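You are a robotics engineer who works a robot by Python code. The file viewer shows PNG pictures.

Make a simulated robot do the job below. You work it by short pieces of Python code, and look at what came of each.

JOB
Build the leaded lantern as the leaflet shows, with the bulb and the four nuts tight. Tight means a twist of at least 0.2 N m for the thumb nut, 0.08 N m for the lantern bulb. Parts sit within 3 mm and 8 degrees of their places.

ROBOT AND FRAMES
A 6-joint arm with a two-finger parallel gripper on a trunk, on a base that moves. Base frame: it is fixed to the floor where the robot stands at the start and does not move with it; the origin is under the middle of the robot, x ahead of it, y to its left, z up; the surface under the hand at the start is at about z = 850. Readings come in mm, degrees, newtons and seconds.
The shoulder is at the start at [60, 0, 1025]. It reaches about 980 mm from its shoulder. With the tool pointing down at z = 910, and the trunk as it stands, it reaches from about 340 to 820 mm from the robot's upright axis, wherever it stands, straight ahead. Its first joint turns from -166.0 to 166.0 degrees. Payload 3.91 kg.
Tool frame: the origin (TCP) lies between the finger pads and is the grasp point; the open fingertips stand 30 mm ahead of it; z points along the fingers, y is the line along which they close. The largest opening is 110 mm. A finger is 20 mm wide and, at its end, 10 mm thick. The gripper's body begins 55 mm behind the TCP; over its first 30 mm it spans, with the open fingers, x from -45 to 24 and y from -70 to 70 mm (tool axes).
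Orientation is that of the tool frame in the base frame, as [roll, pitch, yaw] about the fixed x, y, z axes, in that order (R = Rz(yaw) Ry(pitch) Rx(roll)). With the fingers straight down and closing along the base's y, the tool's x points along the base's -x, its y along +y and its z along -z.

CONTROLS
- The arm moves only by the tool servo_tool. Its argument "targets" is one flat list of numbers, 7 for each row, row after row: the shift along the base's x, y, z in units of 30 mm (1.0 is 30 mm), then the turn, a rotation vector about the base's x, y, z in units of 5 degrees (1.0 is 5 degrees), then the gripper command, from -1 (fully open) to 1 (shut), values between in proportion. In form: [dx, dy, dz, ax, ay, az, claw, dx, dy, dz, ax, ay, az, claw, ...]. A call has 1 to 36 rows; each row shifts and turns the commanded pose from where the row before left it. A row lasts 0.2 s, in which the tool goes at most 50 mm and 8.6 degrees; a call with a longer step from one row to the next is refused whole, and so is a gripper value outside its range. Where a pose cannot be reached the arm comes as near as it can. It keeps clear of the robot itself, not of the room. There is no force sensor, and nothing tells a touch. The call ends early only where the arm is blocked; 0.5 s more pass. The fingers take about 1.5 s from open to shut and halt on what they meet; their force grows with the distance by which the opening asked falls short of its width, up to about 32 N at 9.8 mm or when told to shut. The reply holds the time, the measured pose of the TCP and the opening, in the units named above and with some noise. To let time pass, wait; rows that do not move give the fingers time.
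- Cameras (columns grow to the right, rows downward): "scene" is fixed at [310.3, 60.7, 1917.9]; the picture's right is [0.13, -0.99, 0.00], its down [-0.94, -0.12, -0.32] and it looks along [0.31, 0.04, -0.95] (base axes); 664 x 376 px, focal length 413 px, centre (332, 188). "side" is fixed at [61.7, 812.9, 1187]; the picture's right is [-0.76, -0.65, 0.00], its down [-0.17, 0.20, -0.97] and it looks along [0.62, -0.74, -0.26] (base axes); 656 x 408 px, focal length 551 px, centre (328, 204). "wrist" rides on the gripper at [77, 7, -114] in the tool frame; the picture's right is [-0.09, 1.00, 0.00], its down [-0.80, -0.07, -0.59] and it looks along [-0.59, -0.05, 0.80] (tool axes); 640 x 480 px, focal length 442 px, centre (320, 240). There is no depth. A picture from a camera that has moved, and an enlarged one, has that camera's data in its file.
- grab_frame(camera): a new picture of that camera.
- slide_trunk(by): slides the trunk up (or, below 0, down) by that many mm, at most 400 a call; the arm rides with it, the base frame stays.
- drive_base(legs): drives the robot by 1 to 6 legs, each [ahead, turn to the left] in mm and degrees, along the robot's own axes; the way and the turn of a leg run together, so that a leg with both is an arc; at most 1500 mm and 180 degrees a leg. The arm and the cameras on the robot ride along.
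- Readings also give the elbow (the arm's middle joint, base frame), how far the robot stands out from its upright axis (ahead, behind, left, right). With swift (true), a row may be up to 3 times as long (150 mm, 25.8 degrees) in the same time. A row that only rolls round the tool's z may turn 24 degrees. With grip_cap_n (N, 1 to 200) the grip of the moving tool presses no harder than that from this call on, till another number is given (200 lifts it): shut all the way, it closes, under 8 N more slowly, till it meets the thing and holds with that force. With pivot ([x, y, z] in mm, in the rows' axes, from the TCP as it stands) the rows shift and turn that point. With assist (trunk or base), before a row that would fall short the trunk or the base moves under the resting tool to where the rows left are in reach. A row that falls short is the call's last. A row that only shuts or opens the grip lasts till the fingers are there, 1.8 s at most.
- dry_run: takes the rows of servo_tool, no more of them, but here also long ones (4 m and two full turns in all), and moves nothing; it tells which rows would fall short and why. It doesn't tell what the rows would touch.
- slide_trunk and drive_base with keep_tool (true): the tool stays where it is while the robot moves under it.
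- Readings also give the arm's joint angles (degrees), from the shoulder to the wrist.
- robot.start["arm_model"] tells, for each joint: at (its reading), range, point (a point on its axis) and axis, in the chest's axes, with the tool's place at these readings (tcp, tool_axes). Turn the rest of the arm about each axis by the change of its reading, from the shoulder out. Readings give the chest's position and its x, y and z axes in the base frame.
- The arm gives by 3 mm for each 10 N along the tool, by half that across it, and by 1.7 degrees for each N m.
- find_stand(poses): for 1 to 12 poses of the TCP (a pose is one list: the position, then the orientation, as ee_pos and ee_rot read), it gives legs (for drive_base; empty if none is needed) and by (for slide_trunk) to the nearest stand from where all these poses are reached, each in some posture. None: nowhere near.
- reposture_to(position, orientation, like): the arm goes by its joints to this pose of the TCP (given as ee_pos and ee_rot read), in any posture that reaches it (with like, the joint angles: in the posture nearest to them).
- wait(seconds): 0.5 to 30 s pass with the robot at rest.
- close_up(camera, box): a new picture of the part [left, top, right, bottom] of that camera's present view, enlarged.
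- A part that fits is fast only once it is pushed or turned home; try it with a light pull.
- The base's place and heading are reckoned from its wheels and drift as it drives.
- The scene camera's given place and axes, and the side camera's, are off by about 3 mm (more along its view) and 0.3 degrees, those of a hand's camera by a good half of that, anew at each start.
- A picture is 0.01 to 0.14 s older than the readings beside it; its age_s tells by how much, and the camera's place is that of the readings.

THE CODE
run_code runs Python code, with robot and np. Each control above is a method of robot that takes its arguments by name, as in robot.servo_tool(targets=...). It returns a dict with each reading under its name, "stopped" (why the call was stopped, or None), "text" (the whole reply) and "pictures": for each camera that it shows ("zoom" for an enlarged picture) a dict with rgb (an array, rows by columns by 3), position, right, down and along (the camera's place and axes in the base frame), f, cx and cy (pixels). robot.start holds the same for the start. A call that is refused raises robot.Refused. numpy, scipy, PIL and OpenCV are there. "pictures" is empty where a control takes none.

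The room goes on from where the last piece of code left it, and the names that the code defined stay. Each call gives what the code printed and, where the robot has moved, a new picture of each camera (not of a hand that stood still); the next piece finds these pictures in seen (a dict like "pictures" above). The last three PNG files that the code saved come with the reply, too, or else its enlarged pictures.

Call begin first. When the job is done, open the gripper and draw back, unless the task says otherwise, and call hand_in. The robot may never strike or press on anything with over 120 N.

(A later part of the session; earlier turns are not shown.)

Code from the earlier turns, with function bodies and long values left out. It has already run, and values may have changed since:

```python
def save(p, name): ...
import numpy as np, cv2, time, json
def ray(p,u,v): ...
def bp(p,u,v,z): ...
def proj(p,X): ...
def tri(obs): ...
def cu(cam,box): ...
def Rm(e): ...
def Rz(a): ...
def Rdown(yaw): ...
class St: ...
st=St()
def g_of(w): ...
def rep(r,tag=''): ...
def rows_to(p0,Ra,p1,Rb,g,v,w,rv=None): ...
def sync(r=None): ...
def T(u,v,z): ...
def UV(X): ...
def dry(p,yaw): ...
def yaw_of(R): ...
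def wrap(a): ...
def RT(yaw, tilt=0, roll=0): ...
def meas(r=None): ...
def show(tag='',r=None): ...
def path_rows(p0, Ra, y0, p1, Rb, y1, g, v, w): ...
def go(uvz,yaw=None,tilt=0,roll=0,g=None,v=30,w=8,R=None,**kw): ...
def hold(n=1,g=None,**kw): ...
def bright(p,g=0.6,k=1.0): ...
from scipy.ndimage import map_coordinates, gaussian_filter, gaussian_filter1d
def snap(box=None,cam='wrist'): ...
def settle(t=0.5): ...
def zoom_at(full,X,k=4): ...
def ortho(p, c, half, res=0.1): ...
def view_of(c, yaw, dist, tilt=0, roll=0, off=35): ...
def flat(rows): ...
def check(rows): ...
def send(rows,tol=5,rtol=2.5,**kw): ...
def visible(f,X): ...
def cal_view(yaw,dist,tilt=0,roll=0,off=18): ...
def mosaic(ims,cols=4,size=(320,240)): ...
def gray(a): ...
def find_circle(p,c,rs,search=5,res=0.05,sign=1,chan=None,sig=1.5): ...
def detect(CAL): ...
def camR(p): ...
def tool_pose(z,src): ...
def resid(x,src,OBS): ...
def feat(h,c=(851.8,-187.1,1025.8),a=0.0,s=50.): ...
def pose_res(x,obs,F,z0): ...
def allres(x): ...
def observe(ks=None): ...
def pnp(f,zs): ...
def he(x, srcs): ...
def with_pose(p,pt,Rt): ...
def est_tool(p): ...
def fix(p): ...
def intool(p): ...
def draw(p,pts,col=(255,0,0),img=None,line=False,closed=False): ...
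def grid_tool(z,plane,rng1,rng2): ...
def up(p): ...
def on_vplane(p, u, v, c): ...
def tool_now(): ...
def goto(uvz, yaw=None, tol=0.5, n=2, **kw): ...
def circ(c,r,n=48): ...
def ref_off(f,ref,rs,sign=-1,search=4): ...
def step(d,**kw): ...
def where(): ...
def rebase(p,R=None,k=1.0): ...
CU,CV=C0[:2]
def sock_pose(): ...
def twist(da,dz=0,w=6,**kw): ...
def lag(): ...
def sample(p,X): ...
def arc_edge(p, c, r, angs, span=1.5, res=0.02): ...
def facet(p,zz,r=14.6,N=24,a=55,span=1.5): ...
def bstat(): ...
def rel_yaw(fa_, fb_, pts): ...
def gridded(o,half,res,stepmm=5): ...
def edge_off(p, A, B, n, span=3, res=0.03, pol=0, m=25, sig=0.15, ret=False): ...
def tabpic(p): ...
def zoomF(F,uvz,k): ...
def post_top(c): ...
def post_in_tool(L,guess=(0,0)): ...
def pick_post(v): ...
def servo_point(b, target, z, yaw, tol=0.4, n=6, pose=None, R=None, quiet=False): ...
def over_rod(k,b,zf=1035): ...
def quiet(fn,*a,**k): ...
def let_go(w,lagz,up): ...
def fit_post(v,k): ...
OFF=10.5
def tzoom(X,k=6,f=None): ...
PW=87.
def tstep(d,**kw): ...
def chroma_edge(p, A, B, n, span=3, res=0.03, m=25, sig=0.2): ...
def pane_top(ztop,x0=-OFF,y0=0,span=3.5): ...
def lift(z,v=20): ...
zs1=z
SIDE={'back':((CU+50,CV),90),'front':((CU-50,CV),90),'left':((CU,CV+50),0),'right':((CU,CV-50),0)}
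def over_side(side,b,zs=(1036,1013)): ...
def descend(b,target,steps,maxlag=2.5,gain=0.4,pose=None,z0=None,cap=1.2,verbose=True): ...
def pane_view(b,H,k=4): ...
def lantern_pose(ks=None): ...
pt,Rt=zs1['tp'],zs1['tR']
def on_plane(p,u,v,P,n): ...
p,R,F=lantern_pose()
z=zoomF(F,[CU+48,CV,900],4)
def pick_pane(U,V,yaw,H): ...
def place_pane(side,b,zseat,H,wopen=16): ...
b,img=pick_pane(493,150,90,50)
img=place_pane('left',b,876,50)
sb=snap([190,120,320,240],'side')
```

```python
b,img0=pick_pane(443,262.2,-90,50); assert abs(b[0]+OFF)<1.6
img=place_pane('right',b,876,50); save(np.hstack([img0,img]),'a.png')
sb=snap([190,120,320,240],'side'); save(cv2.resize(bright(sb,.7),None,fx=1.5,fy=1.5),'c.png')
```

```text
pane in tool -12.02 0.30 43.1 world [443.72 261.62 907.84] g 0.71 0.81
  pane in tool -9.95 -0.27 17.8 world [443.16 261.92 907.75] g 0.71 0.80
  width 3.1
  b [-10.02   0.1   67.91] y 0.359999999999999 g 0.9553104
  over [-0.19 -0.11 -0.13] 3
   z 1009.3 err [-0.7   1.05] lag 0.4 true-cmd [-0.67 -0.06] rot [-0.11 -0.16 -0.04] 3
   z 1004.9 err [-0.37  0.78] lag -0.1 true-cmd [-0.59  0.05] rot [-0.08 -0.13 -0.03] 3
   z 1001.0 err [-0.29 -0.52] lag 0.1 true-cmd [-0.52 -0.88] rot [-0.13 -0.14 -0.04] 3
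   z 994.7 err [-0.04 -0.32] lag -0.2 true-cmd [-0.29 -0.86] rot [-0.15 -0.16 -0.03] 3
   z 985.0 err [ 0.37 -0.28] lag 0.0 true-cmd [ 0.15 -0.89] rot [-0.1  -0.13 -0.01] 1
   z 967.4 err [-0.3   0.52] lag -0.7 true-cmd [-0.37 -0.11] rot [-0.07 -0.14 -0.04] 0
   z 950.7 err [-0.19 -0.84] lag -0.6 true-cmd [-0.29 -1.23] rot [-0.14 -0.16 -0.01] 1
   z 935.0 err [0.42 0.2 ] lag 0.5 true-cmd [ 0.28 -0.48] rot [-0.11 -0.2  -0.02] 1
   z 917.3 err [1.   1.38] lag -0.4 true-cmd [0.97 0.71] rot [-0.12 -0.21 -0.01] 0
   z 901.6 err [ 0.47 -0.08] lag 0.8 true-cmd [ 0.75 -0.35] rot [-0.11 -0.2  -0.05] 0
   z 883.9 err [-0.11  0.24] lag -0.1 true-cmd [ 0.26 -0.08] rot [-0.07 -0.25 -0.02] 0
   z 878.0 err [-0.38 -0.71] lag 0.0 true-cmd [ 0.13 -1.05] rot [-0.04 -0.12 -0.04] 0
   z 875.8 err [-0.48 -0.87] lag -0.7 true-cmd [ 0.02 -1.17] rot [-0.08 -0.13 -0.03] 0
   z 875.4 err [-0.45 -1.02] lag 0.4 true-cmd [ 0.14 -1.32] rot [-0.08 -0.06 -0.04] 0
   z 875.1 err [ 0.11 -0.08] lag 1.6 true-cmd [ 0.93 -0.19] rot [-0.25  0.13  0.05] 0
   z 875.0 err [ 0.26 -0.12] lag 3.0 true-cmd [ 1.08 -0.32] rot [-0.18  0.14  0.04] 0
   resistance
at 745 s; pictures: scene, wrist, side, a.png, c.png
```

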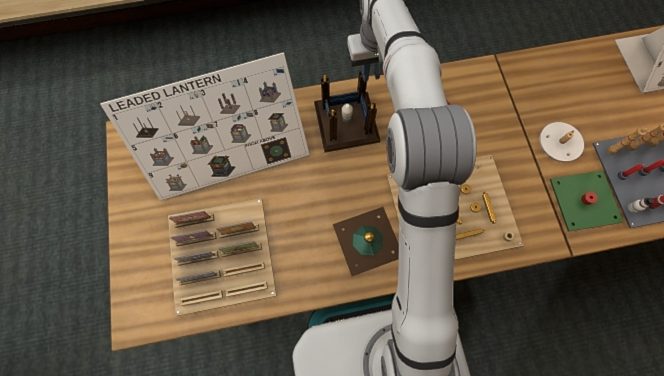

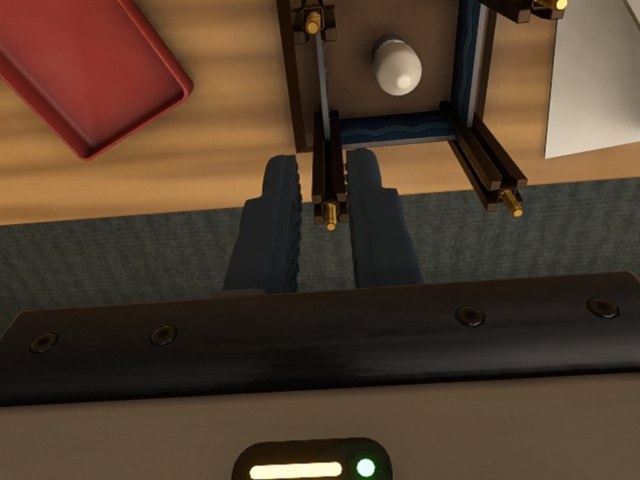

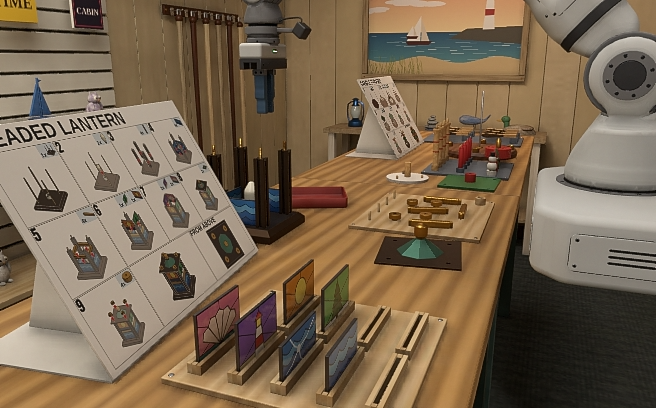

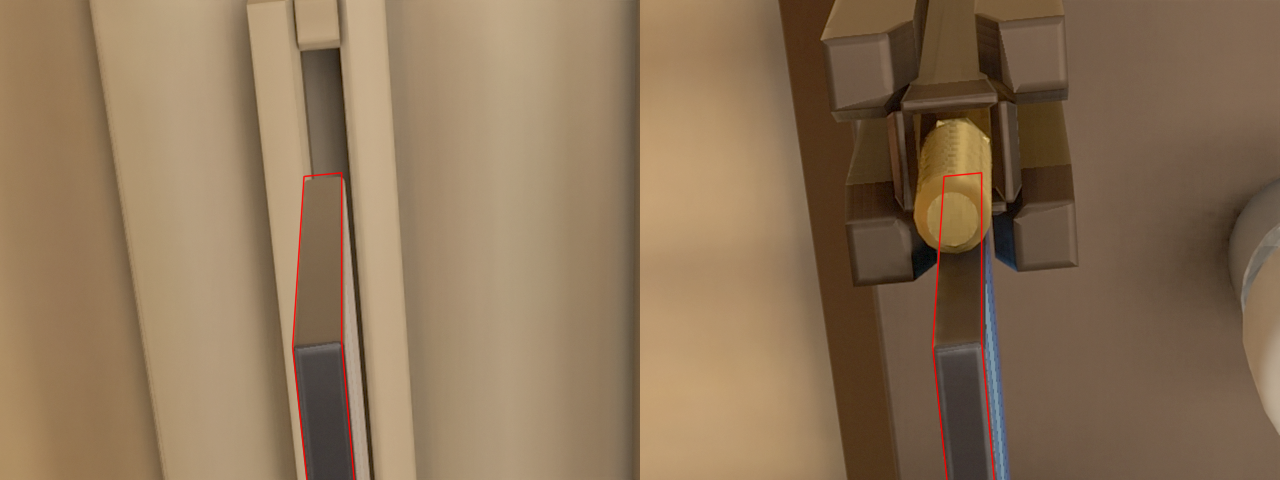

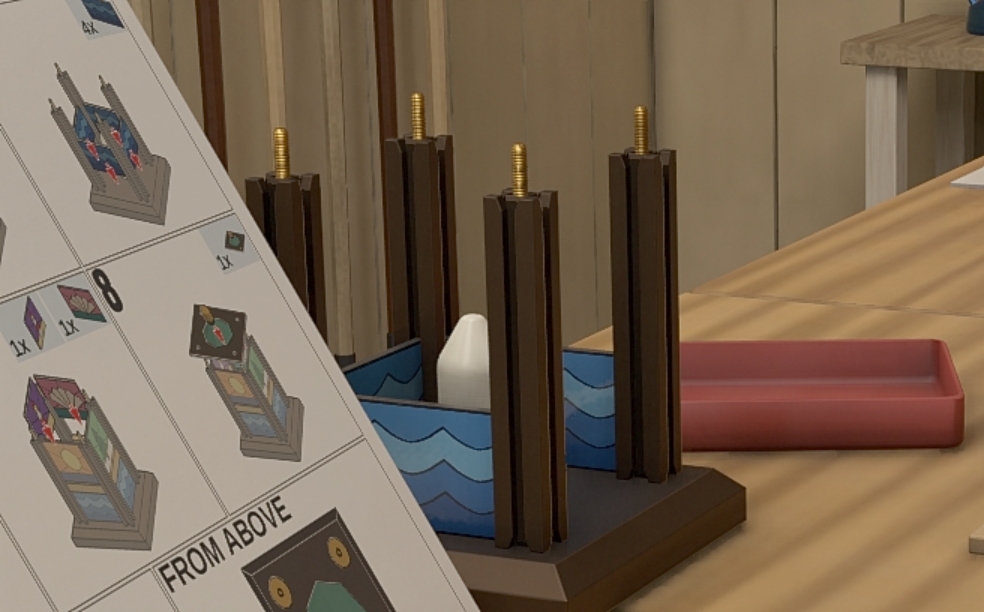

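```python
b,img0=pick_pane(493,262.2,90,50); assert abs(b[0]+OFF)<1.6
img=place_pane('front',b,876,50); save(np.hstack([img0,img]),'a.png')
sb=snap([190,120,320,240],'side'); save(cv2.resize(bright(sb,.7),None,fx=1.5,fy=1.5),'c.png')
```

```text
pane in tool -10.07 0.45 44.2 world [493.67 261.2  907.8 ] g 0.74 0.92
  pane in tool -9.80 0.84 15.4 world [493.12 261.43 907.8 ] g 0.65 0.98
  pane in tool -9.80 0.81 15.4 world [493.1  261.42 907.79] g 0.65 0.95
  pane in tool -10.43 -0.27 16.0 world [492.66 261.46 907.79] g 0.61 0.94
  width 2.9
  b [-11.43   0.1   66.04] y 0.359999999999999 g 0.9001895
  over [0.31 0.28 0.03] 1
   z 1009.5 err [-0.34  0.52] lag 0.5 true-cmd [-0.84  1.12] rot [-0.07 -0.06  0.21] 1
   z 1005.1 err [0.11 0.6 ] lag 0.1 true-cmd [-0.49  1.51] rot [-0.15 -0.12  0.13] 1
   z 1000.6 err [0.1  0.99] lag -0.4 true-cmd [-0.54  2.03] rot [-0.07 -0.17  0.17] 1
   z 994.4 err [ 0.72 -0.11] lag -0.6 true-cmd [0.14 1.39] rot [-0.11 -0.11  0.14] 1
   z 985.3 err [ 0.84 -0.2 ] lag 0.3 true-cmd [0.61 1.25] rot [-0.07 -0.06  0.14] 1
   z 968.1 err [0.58 0.18] lag 0.0 true-cmd [0.53 1.66] rot [-0.1  -0.13  0.16] 1
   z 952.0 err [0.28 0.17] lag 0.7 true-cmd [0.4  1.58] rot [-0.03 -0.14  0.2 ] 1
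   z 934.6 err [-0.    0.46] lag 0.2 true-cmd [0.13 1.96] rot [-0.11 -0.13  0.22] 1
   z 917.6 err [0.86 0.29] lag 0.1 true-cmd [1.   1.86] rot [-0.06 -0.13  0.21] 1
   z 901.5 err [-0.09  0.27] lag 0.9 true-cmd [0.27 1.87] rot [-0.08 -0.16  0.2 ] 0
   z 884.0 err [-0.25 -0.78] lag 0.3 true-cmd [0.74 0.74] rot [-0.02  0.38  0.22] 0
   z 879.4 err [-0.79 -0.12] lag 1.5 true-cmd [0.16 1.36] rot [0.02 0.36 0.2 ] 0
   z 877.2 err [-0.67  0.51] lag 0.8 true-cmd [0.35 1.98] rot [0.03 0.42 0.17] 0
   z 875.8 err [0.13 0.22] lag 0.9 true-cmd [1.12 1.76] rot [-0.03  0.4   0.15] 0
   z 875.6 err [-0.87  0.37] lag 2.2 true-cmd [0.03 1.88] rot [-0.    0.31  0.2 ] 0
   z 875.6 err [-0.72  0.36] lag 3.7 true-cmd [0.1  1.87] rot [-0.    0.25  0.15] 0
   resistance
at 802 s; pictures: scene, wrist, side, a.png, c.png
```

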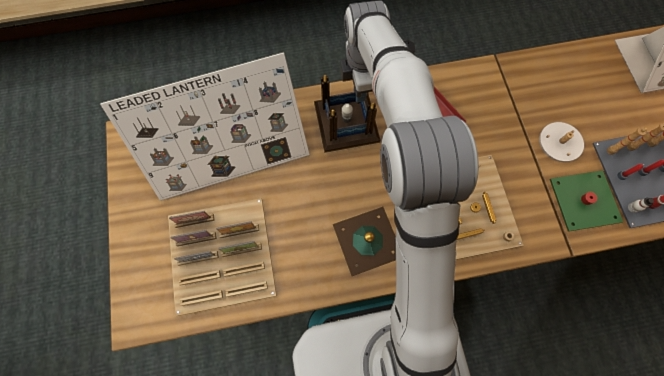

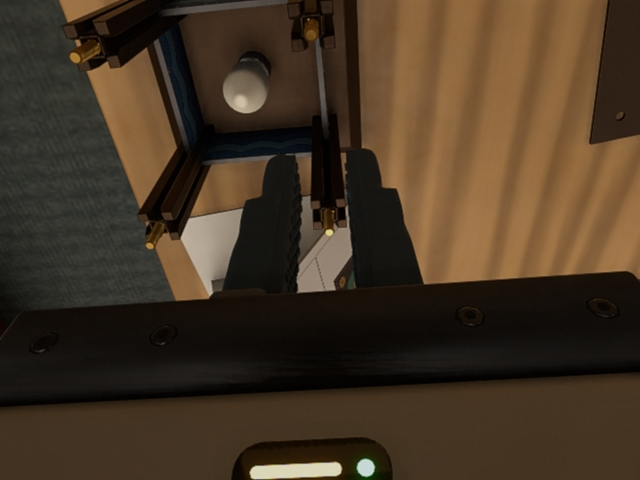

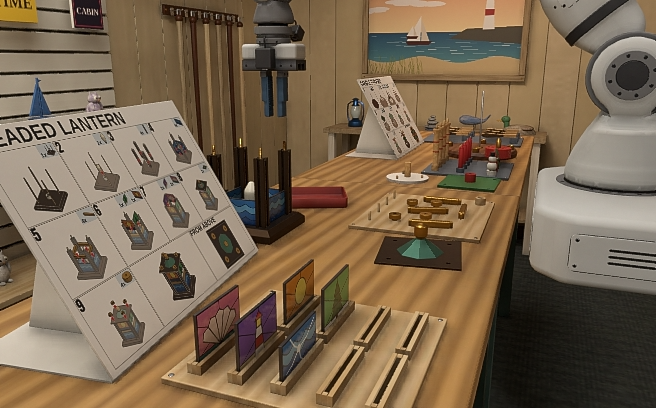

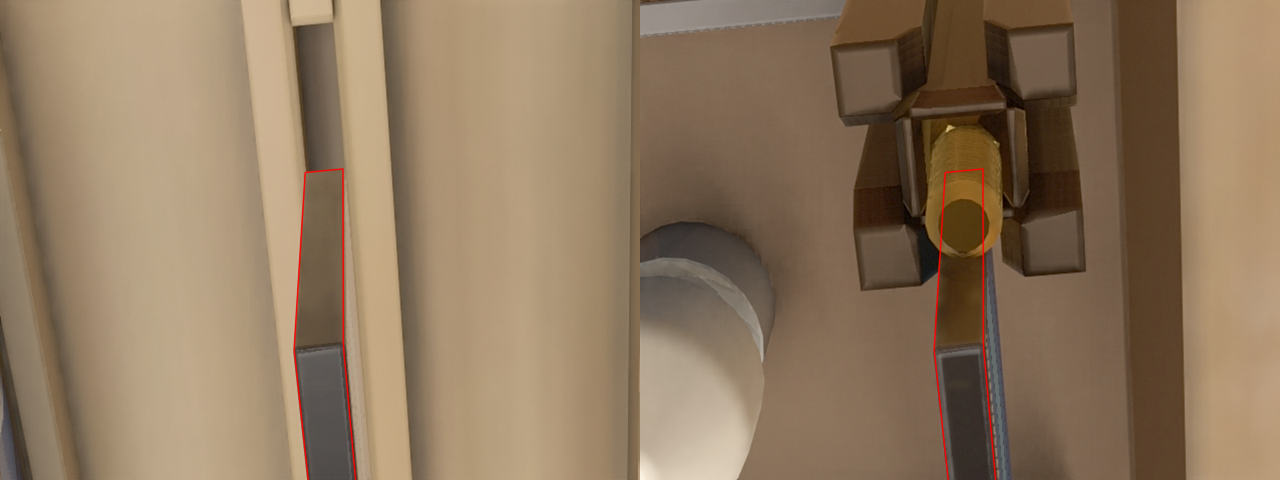

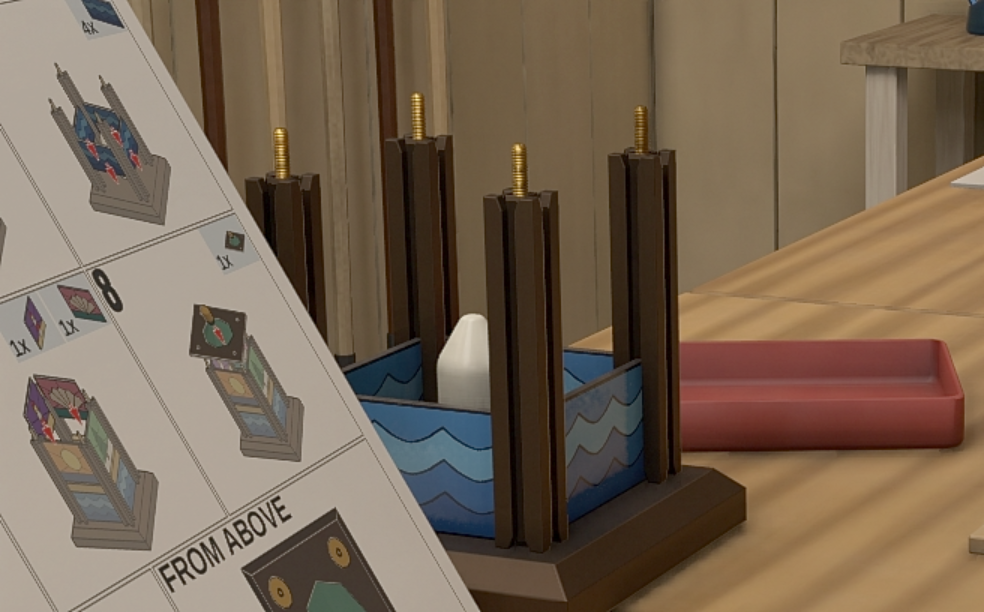

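```python
go([650,-300,1110],45,g=-1); go([490,-410,1050],0); settle(); show(); T1=fix(snap())
save(ortho(T1,[520,-410,872],150,0.33),'a.png')
go([520,-440,1030],90); settle(); show(); T2=fix(snap())
save(ortho(T2,[520,-410,872],150,0.33),'b.png')
```

```text
t=806 uvz [ 488.42 -409.97 1048.6 ] yaw 0.02 | m-c [-1.58  0.03 -1.4 ] [ 0.   -0.1   0.02] | w 110.0 J7 -41.0 
 t=809 uvz [ 519.64 -440.54 1028.7 ] yaw 90.02 | m-c [-0.36 -0.54 -1.3 ] [0.1  0.4  0.02] | w 110.0 J7 -131.0
at 809 s; pictures: scene, wrist, side, a.png, b.png
```

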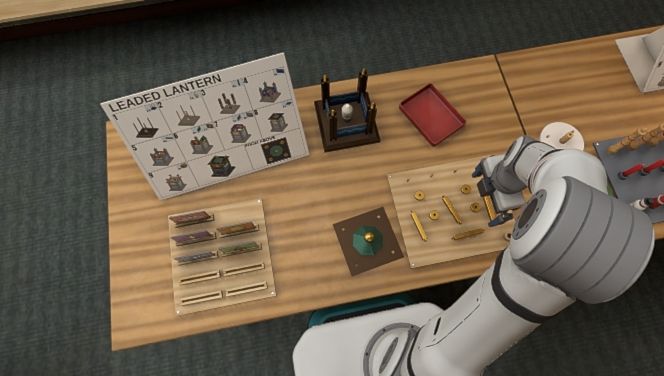

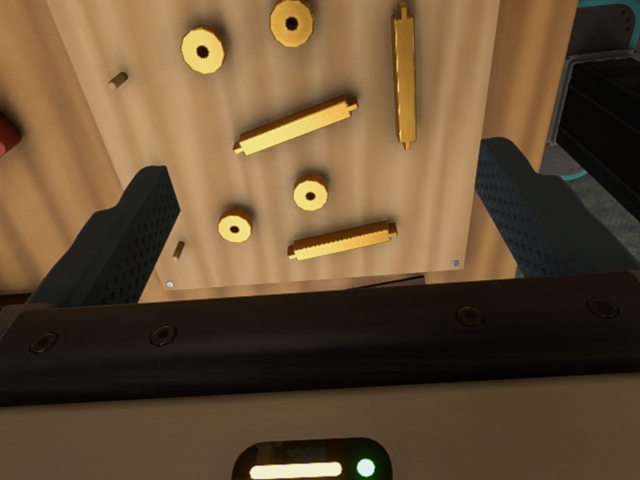

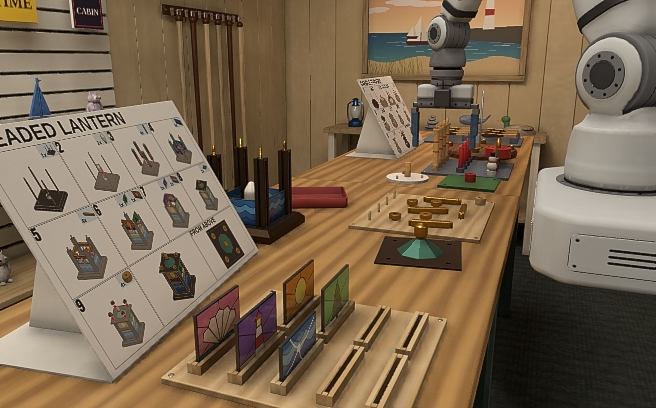

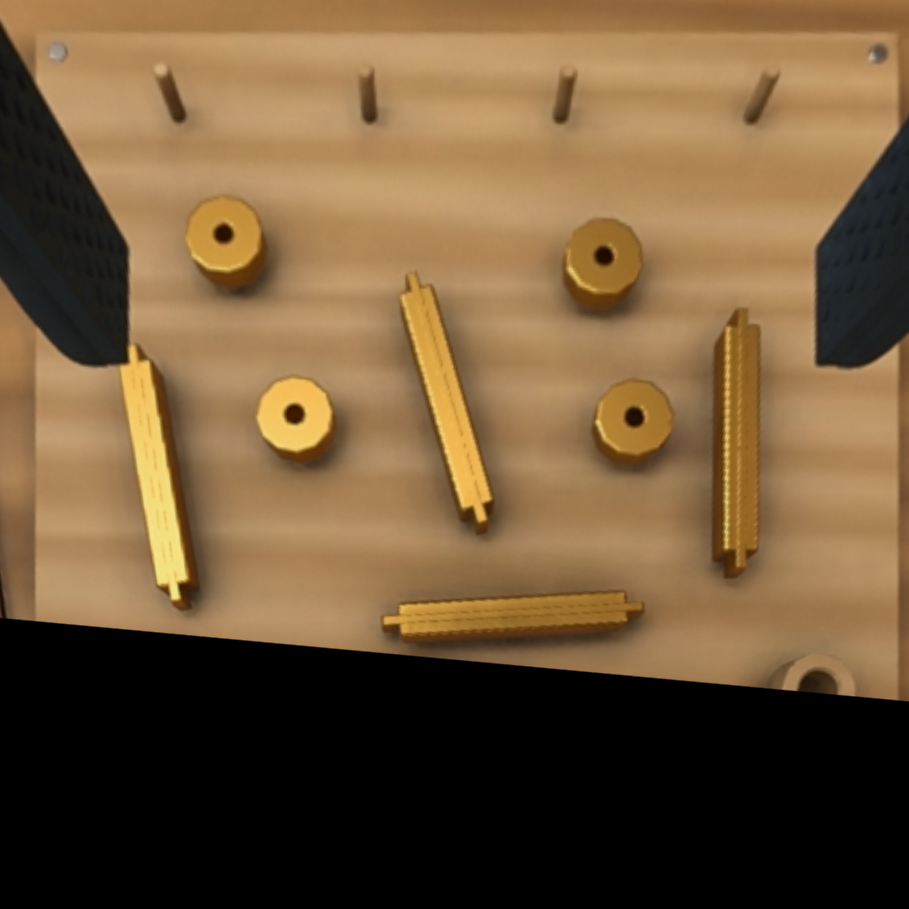

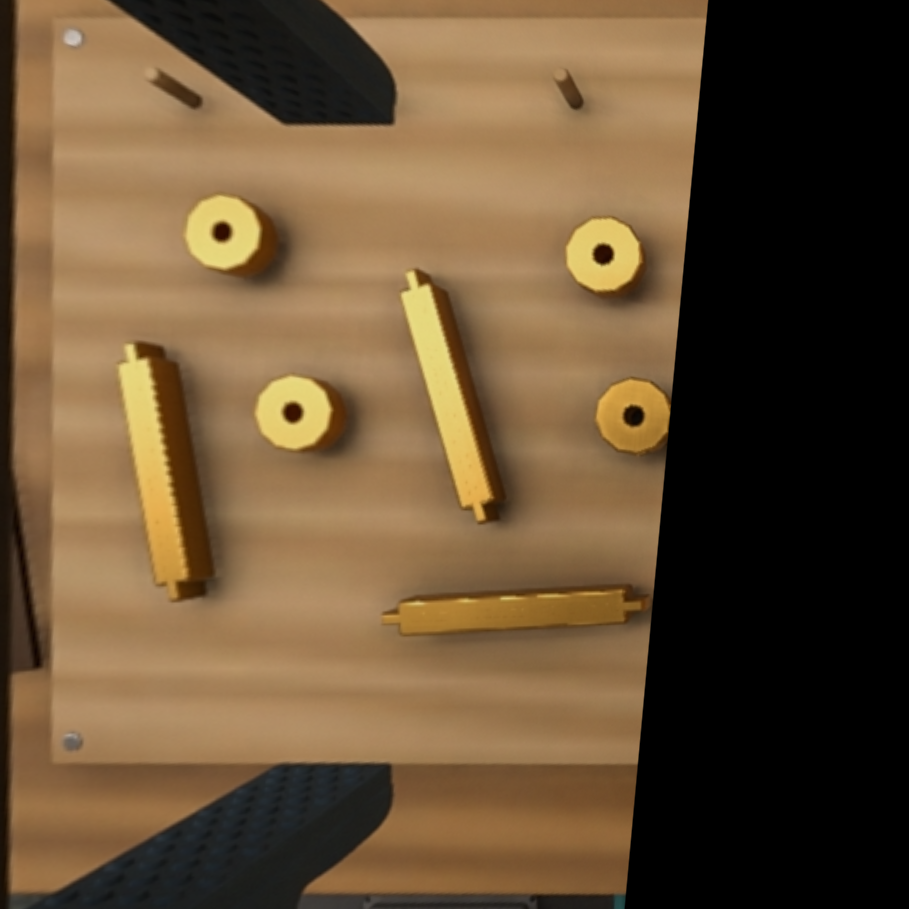

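```python
RAILS={'r1':(513.7,-311.3,10.2),'r2':(538.8,-407.5,15.7),'r3':(467.2,-429.3,93.1),'r4':(524.6,-504.4,-0.4)}
NUTS={'n1':(593.3,-333.4),'n2':(533.5,-356.9),'n3':(585.7,-459.2),'n4':(532.5,-469.4)}
def tortho(q,c,hx,hy,res):
    # view of the tool-frame plane z=c[2]; up=+x (toward the camera), right=+y
    sx=np.arange(-hx,hx,res); sy=np.arange(-hy,hy,res); YY,XX=np.meshgrid(c[1]+sy,c[0]-sx)
    uv=proj(q,np.stack([XX,YY,np.full_like(XX,c[2])],-1)).astype(np.float32)
    o=cv2.remap(q['rgb'],uv[...,0]-0.5,uv[...,1]-0.5,cv2.INTER_LINEAR); o=bright(o,.8)
    for k in range(-100,101,5):
        col=(255,255,0) if k==0 else (0,200,255); i=int(round((hx+k)/res)); j=int(round((hy+k)/res))
        if 0<=i<o.shape[0]: o[i,::5]=col
        if 0<=j<o.shape[1]: o[::5,j]=col
    return o
u,v,a=RAILS['r2']; go([u,v,1000],a,g=g_of(40)); tp=np.array([u,v,0])+UV(RT(a)@[OFF,0,0]); go([tp[0],tp[1],925],a,v=15); settle(); F=fix(snap()); zt=UV(F['pt'])[2]-872.3; show()
qa=tzoom([30,0,zt]); qb=tzoom([-50,0,zt])
save(np.hstack([tortho(qa,[-OFF+40,0,zt],15,12,0.05),tortho(qb,[-OFF-40,0,zt],15,12,0.05),cv2.resize(bright(qa,.8),(800,600))]),'a.png')
sb=snap([400,185,480,235],'side'); save(cv2.resize(bright(sb,.8),None,fx=1.5,fy=1.5),'c.png')
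```

```text
t=814 uvz [ 530.16 -410.22  923.3 ] yaw 15.42 | m-c [ 1.47  0.12 -1.7 ] [ 0.    0.   -0.28] | w 39.6 J7 -52.8
at 814 s; pictures: scene, wrist, side, a.png, c.png
```

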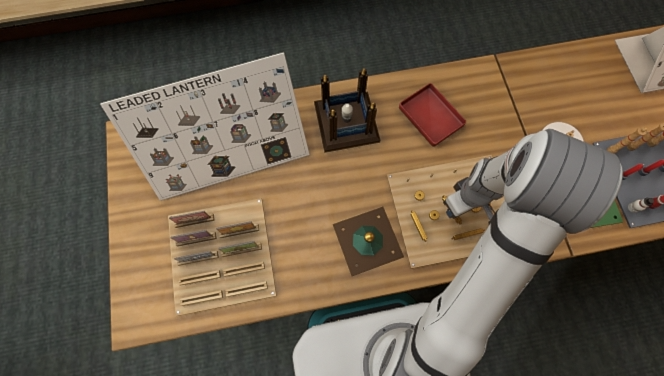

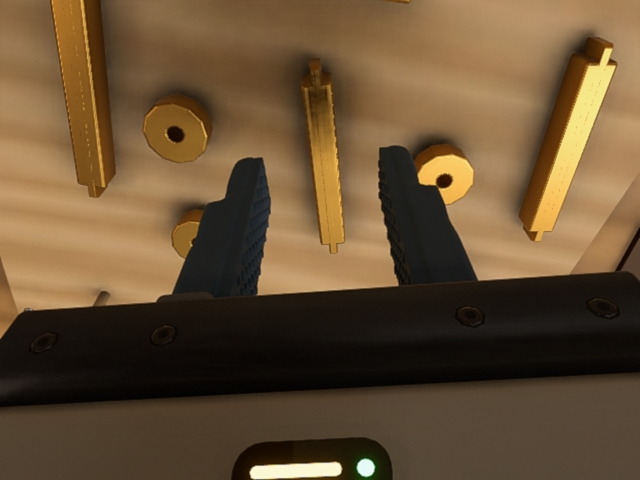

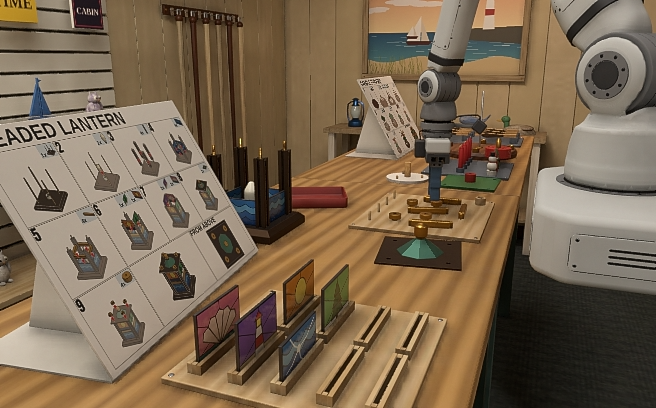

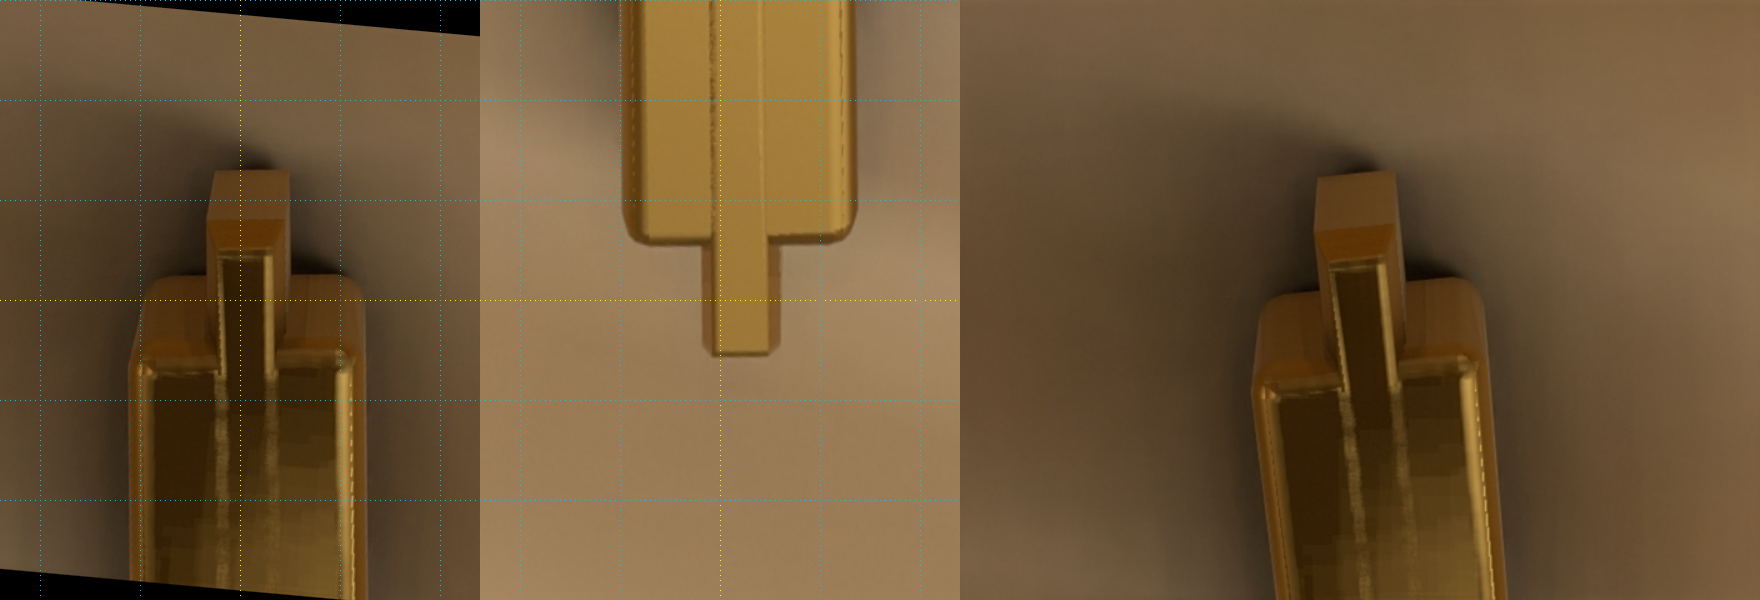

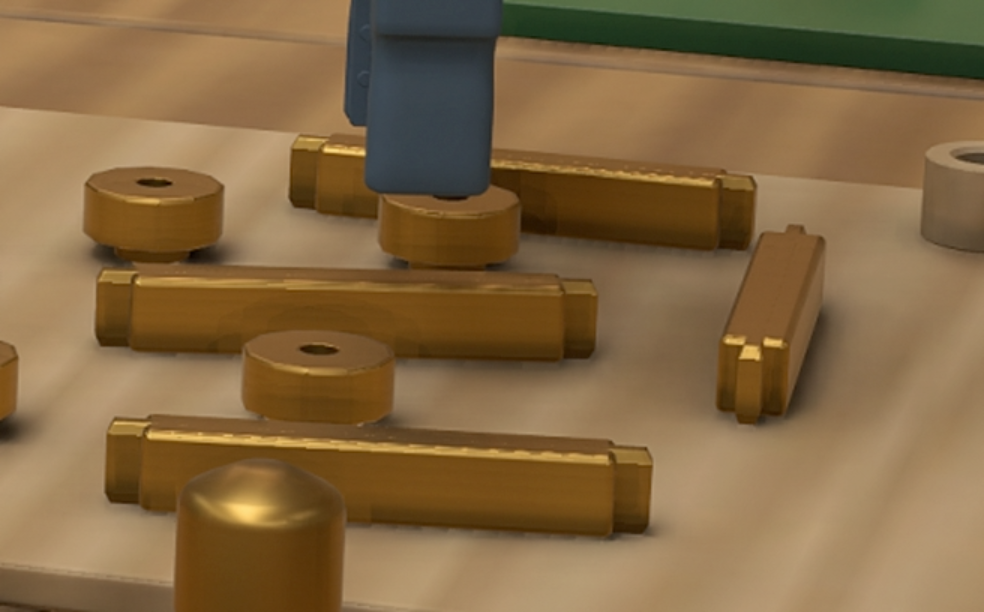

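```python
def brass_edge(p,A,B,n,span=3,res=0.03,m=25,sig=0.15):
    A,B,n=map(lambda x:np.array(x,float),(A,B,n)); s=np.arange(-span,span,res); t=np.linspace(0,1,m)
    I=sample(p,A+t[:,None,None]*(B-A)+s[None,:,None]*n).mean(0)+6
    c=np.log(I[:,0]/I[:,2]); G=-gaussian_filter1d(c,sig/res,order=1)/res; j=int(G[3:-3].argmax())+3
    return s[j],G[j]
RH=14.3; RTOP=872.0
def rail_in_tool(zt,x0=-OFF,y0=0,span=3):
    a=tzoom([x0+36,y0,zt+4])
    l=brass_edge(a,[x0+22,y0-6,zt+1],[x0+33,y0-6,zt+1],[0,-1,0],span); r=brass_edge(a,[x0+22,y0+6,zt+1],[x0+33,y0+6,zt+1],[0,1,0],span)
    y=y0+(r[0]-l[0])/2
    e=brass_edge(a,[x0+43.5,y-1,zt+13],[x0+43.5,y+1,zt+13],[1,0,0],span); x=x0+e[0]
    img=draw(a,[[x+20,y-6,zt+1],[x+37.2,y-6,zt+1],[x+37.2,y+6,zt+1],[x+20,y+6,zt+1]],img=bright(a,.8),line=True)
    img=draw(a,[[x+43.5,y-2,zt+13],[x+43.5,y+2,zt+13]],img=img,line=True); img=draw(a,[[x+42.6,y-1.3,zt],[x+42.6,y+1.3,zt]],(0,255,0),img=img,line=True)
    print('  rail in tool %.2f %.2f %.1f'%(x,y,zt),'width %.2f'%(12+l[0]+r[0]),'g',np.array([l[1],r[1],e[1]]))
    return np.array([x,y,zt]),img
def pick_rail(k,approach=True):
    u,v,a=RAILS[k]; tp=np.array([u,v,0])+UV(RT(a)@[OFF,0,0])
    if approach:
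        go([700,-260,1110],st.yaw); go([560,v*0.6-150,1050],(st.yaw+a)/2,g=g_of(21)); go([tp[0],tp[1],980],a)
    go([tp[0],tp[1],915],a,v=15,g=g_of(21)); hold(2); settle(); F=fix(snap()); c,img=rail_in_tool(UV(F['pt'])[2]-RTOP,span=3.5); rebase(UV(F['pt']),F['Rt'],0.7)
    tp=UV(F['pt']+F['Rt']@[c[0]+OFF,c[1],0])
    go([tp[0],tp[1],890.5],a,v=6)
    for i in range(5):
        settle(); F=fix(snap()); zz=UV(F['pt'])[2]; c,img=rail_in_tool(zz-RTOP,span=2.5); e=np.array([c[0]+OFF,c[1],zz-890.5])
        if (abs(e[0])<1.2 and abs(e[1])<0.7 and abs(e[2])<1.2) or i==4: break
        tstep(e*0.8)
    hold(1,g=1.0,grip_cap_n=18); hold(4); settle(); w=st.last['gripper_width']; print('  width',w); assert 9<w<13
    zt=(c[2]+UV(fix(snap())['pt'])[2]-RTOP)/2
    lift(960); settle(); c,img=rail_in_tool(zt,c[0],span=2)
    return np.array([c[0],0.1,zt+RH]),img
b,img=pick_rail('r2',False); print(b); save(img,'a.png')
sb=snap([385,140,485,200],'side'); save(cv2.resize(bright(sb,.8),None,fx=1.5,fy=1.5),'c.png')
```

```text
rail in tool -13.13 0.54 41.0 width 11.72 g [2.25 2.09 2.44]
  rail in tool -11.68 0.28 18.8 width 11.71 g [1.88 1.86 2.45]
  width 11.2
  rail in tool -11.58 0.20 18.7 width 11.81 g [2.51 2.63 1.03]
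[-11.58   0.1   33.03]
at 824 s; pictures: scene, wrist, side, a.png, c.png
```

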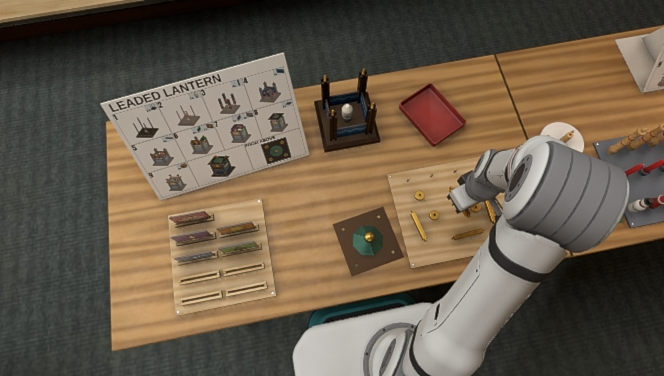

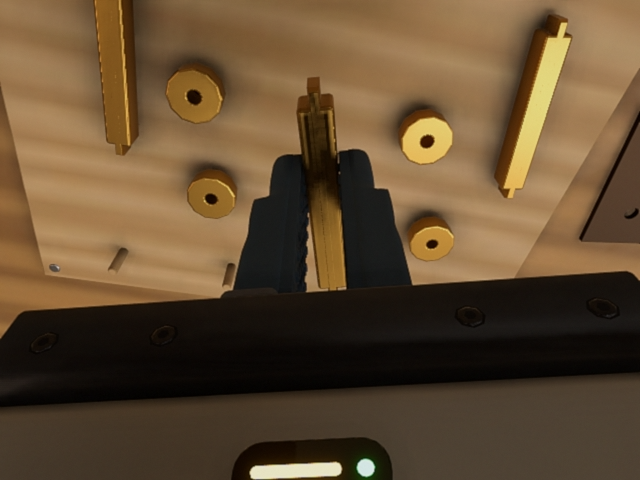

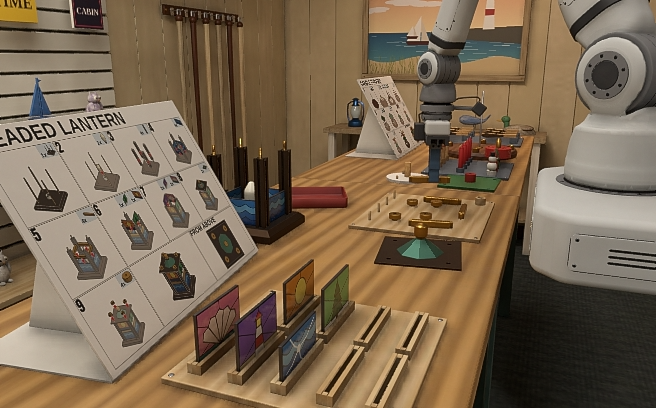

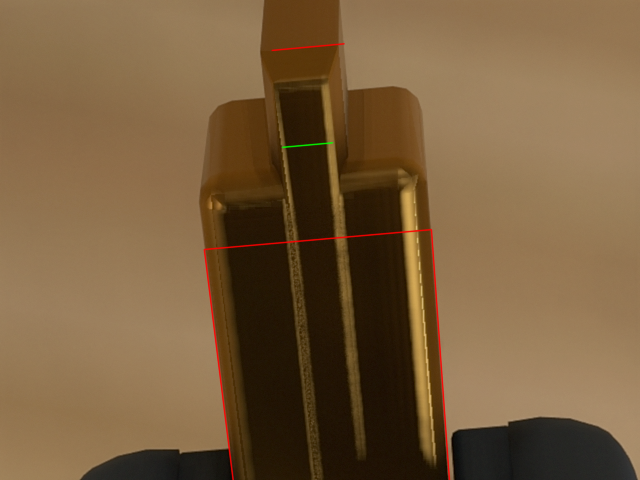

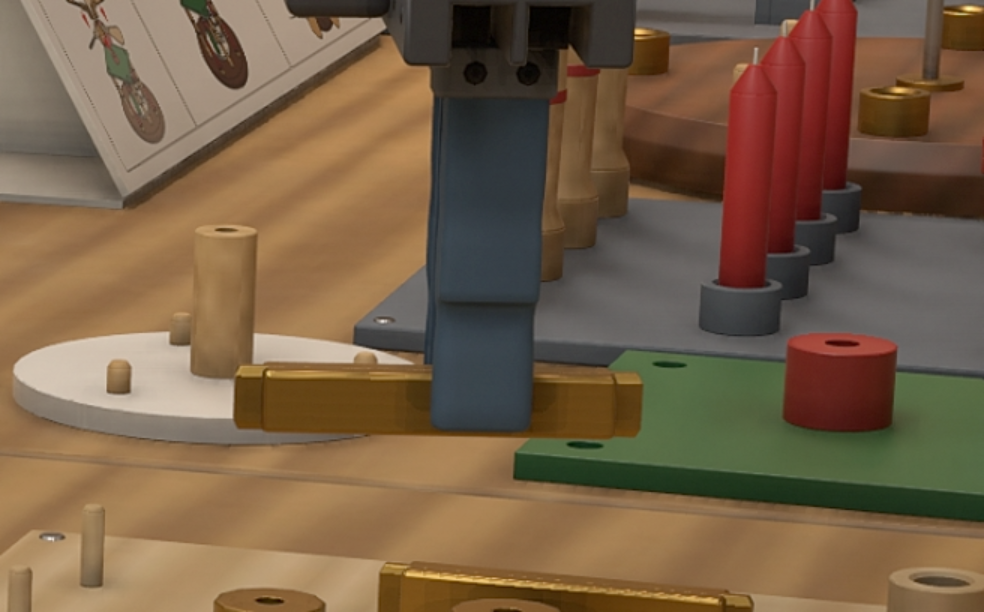

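```python
def brass_edge(p,A,B,n,span=3,res=0.03,m=25,sig=0.15,thr=0.7):
    A,B,n=map(lambda x:np.array(x,float),(A,B,n)); s=np.arange(-span,span,res); t=np.linspace(0,1,m)
    I=sample(p,A+t[:,None,None]*(B-A)+s[None,:,None]*n).mean(0)+6
    c=np.log(I[:,0]/I[:,2]); G=-gaussian_filter1d(c,sig/res,order=1)/res
    pk=[j for j in range(3,len(s)-3) if G[j]>thr and G[j]>=G[j-1] and G[j]>=G[j+1]]
    j=pk[-1] if pk else int(G.argmax())
    return s[j],G[j]
def rail_in_tool(zt,x0=-OFF,y0=0,span=3):
    a=tzoom([x0+41,y0,zt+4],5)
    l=brass_edge(a,[x0+28,y0-6,zt+1],[x0+33,y0-6,zt+1],[0,-1,0],span); r=brass_edge(a,[x0+28,y0+6,zt+1],[x0+33,y0+6,zt+1],[0,1,0],span)
    y=y0+(r[0]-l[0])/2
    e=brass_edge(a,[x0+43.5,y-1,zt+13],[x0+43.5,y+1,zt+13],[1,0,0],span+2); x=x0+e[0]
    img=draw(a,[[x+20,y-6,zt+1],[x+37.2,y-6,zt+1],[x+37.2,y+6,zt+1],[x+20,y+6,zt+1]],img=bright(a,.8),line=True)
    img=draw(a,[[x+43.5,y-2,zt+13],[x+43.5,y+2,zt+13]],img=img,line=True); img=draw(a,[[x+42.6,y-1.3,zt],[x+42.6,y+1.3,zt]],(0,255,0),img=img,line=True)
    print('  rail in tool %.2f %.2f %.1f'%(x,y,zt),'width %.2f'%(12+l[0]+r[0]),'g',np.array([l[1],r[1],e[1]]))
    return np.array([x,y,zt]),img
c,img=rail_in_tool(18.7); save(img,'a.png'); b=np.array([c[0],0.15,18.7+RH])
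```

```text
rail in tool -8.51 0.19 18.7 width 11.79 g [2.91 2.91 2.22]
at 824 s; pictures: a.png
```

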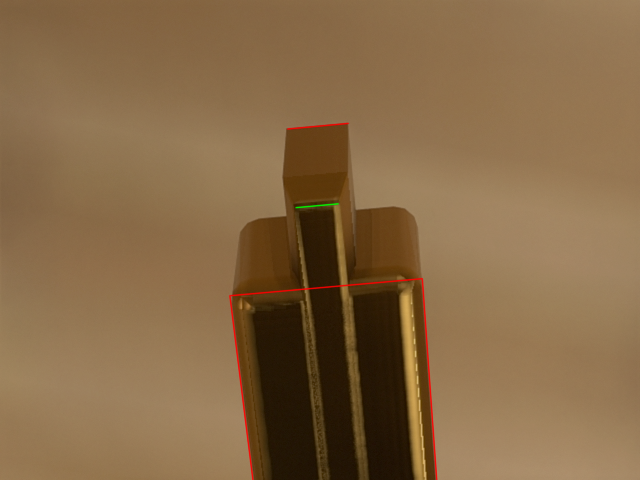

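```python
def place_part(side,b,zseat,wopen,view,via):
    c,yaw=SIDE[side]; u=UV(st.pos); zc=max(1110,1045+b[2])
    go([u[0],u[1],zc]); go([*via,zc],(st.yaw+yaw)/2); go([760,-190,zc],yaw)
    p,R,F=quiet(over_side,side,b); X=p+UV(R@b); print('  over',X-[*c,1013],st.nobs); assert np.abs(X[:2]-c).max()<0.9 and st.nobs>=1
    z0=np.clip(p[2]-st.pos[2],-1.5,1.5)*0.6
    ok,p,R,F=descend(b,c,[4,4,4,6,10],z0=z0,maxlag=2.4); assert ok
    img=view(); save(img,'a.png')
    zf=(p+UV(R@b))[2]; d=zf-(zseat+8); n=int(np.ceil(d/20))
    ok,p,R,F=descend(b,c,[d/n]*n,z0=z0,maxlag=3.0,gain=0.3,cap=0.8); assert ok
    zf=(p+UV(R@b))[2]; z0=(z0+p[2]-st.pos[2])/2
    ok,p,R,F=descend(b,c,[zf-zseat-2,1.5,1.5,1.5,1.5,1.5,1.5],z0=z0,maxlag=2.3,gain=0); zf=(p+UV(R@b))[2]
    assert not ok and abs(zf-zseat)<2.2
    let_go(wopen,p[2]-st.pos[2]-z0,1110); return img
def rail_view(b):
    x,y,zt=b[0],b[1],b[2]-RH; a=tzoom([x+36,0,zt],4)
    img=draw(a,[[x+20,y-6,zt+1],[x+37.2,y-6,zt+1],[x+37.2,y+6,zt+1],[x+20,y+6,zt+1]],img=bright(a,.8),line=True)
    return draw(a,[[x+42.6,y-1.3,zt],[x+42.6,y+1.3,zt]],(0,255,0),img=img,line=True)
def sideshot(name='c.png'):
    sb=snap([190,120,320,240],'side'); save(cv2.resize(bright(sb,.7),None,fx=1.5,fy=1.5),name)
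place_part('back',b,926,22,lambda:rail_view(b),(650,-300)); sideshot()
```

```text
over [ 0.29  0.03 -0.58] 0
Traceback (most recent call last):
  File "code79", line 21, in <module>
    place_part('back',b,926,22,lambda:rail_view(b),(650,-300)); sideshot()
    ~~~~~~~~~~^^^^^^^^^^^^^^^^^^^^^^^^^^^^^^^^^^^^^^^^^^^^^^^^
  File "code79", line 5, in place_part
    p,R,F=quiet(over_side,side,b); X=p+UV(R@b); print('  over',X-[*c,1013],st.nobs); assert np.abs(X[:2]-c).max()<0.9 and st.nobs>=1
                                                                                            ^^^^^^^^^^^^^^^^^^^^^^^^^^^^^^^^^^^^^^^^
AssertionError
at 833 s; pictures: scene, wrist, side, 2729_zoom.png, 2730_zoom.png, 2735_zoom.png
```

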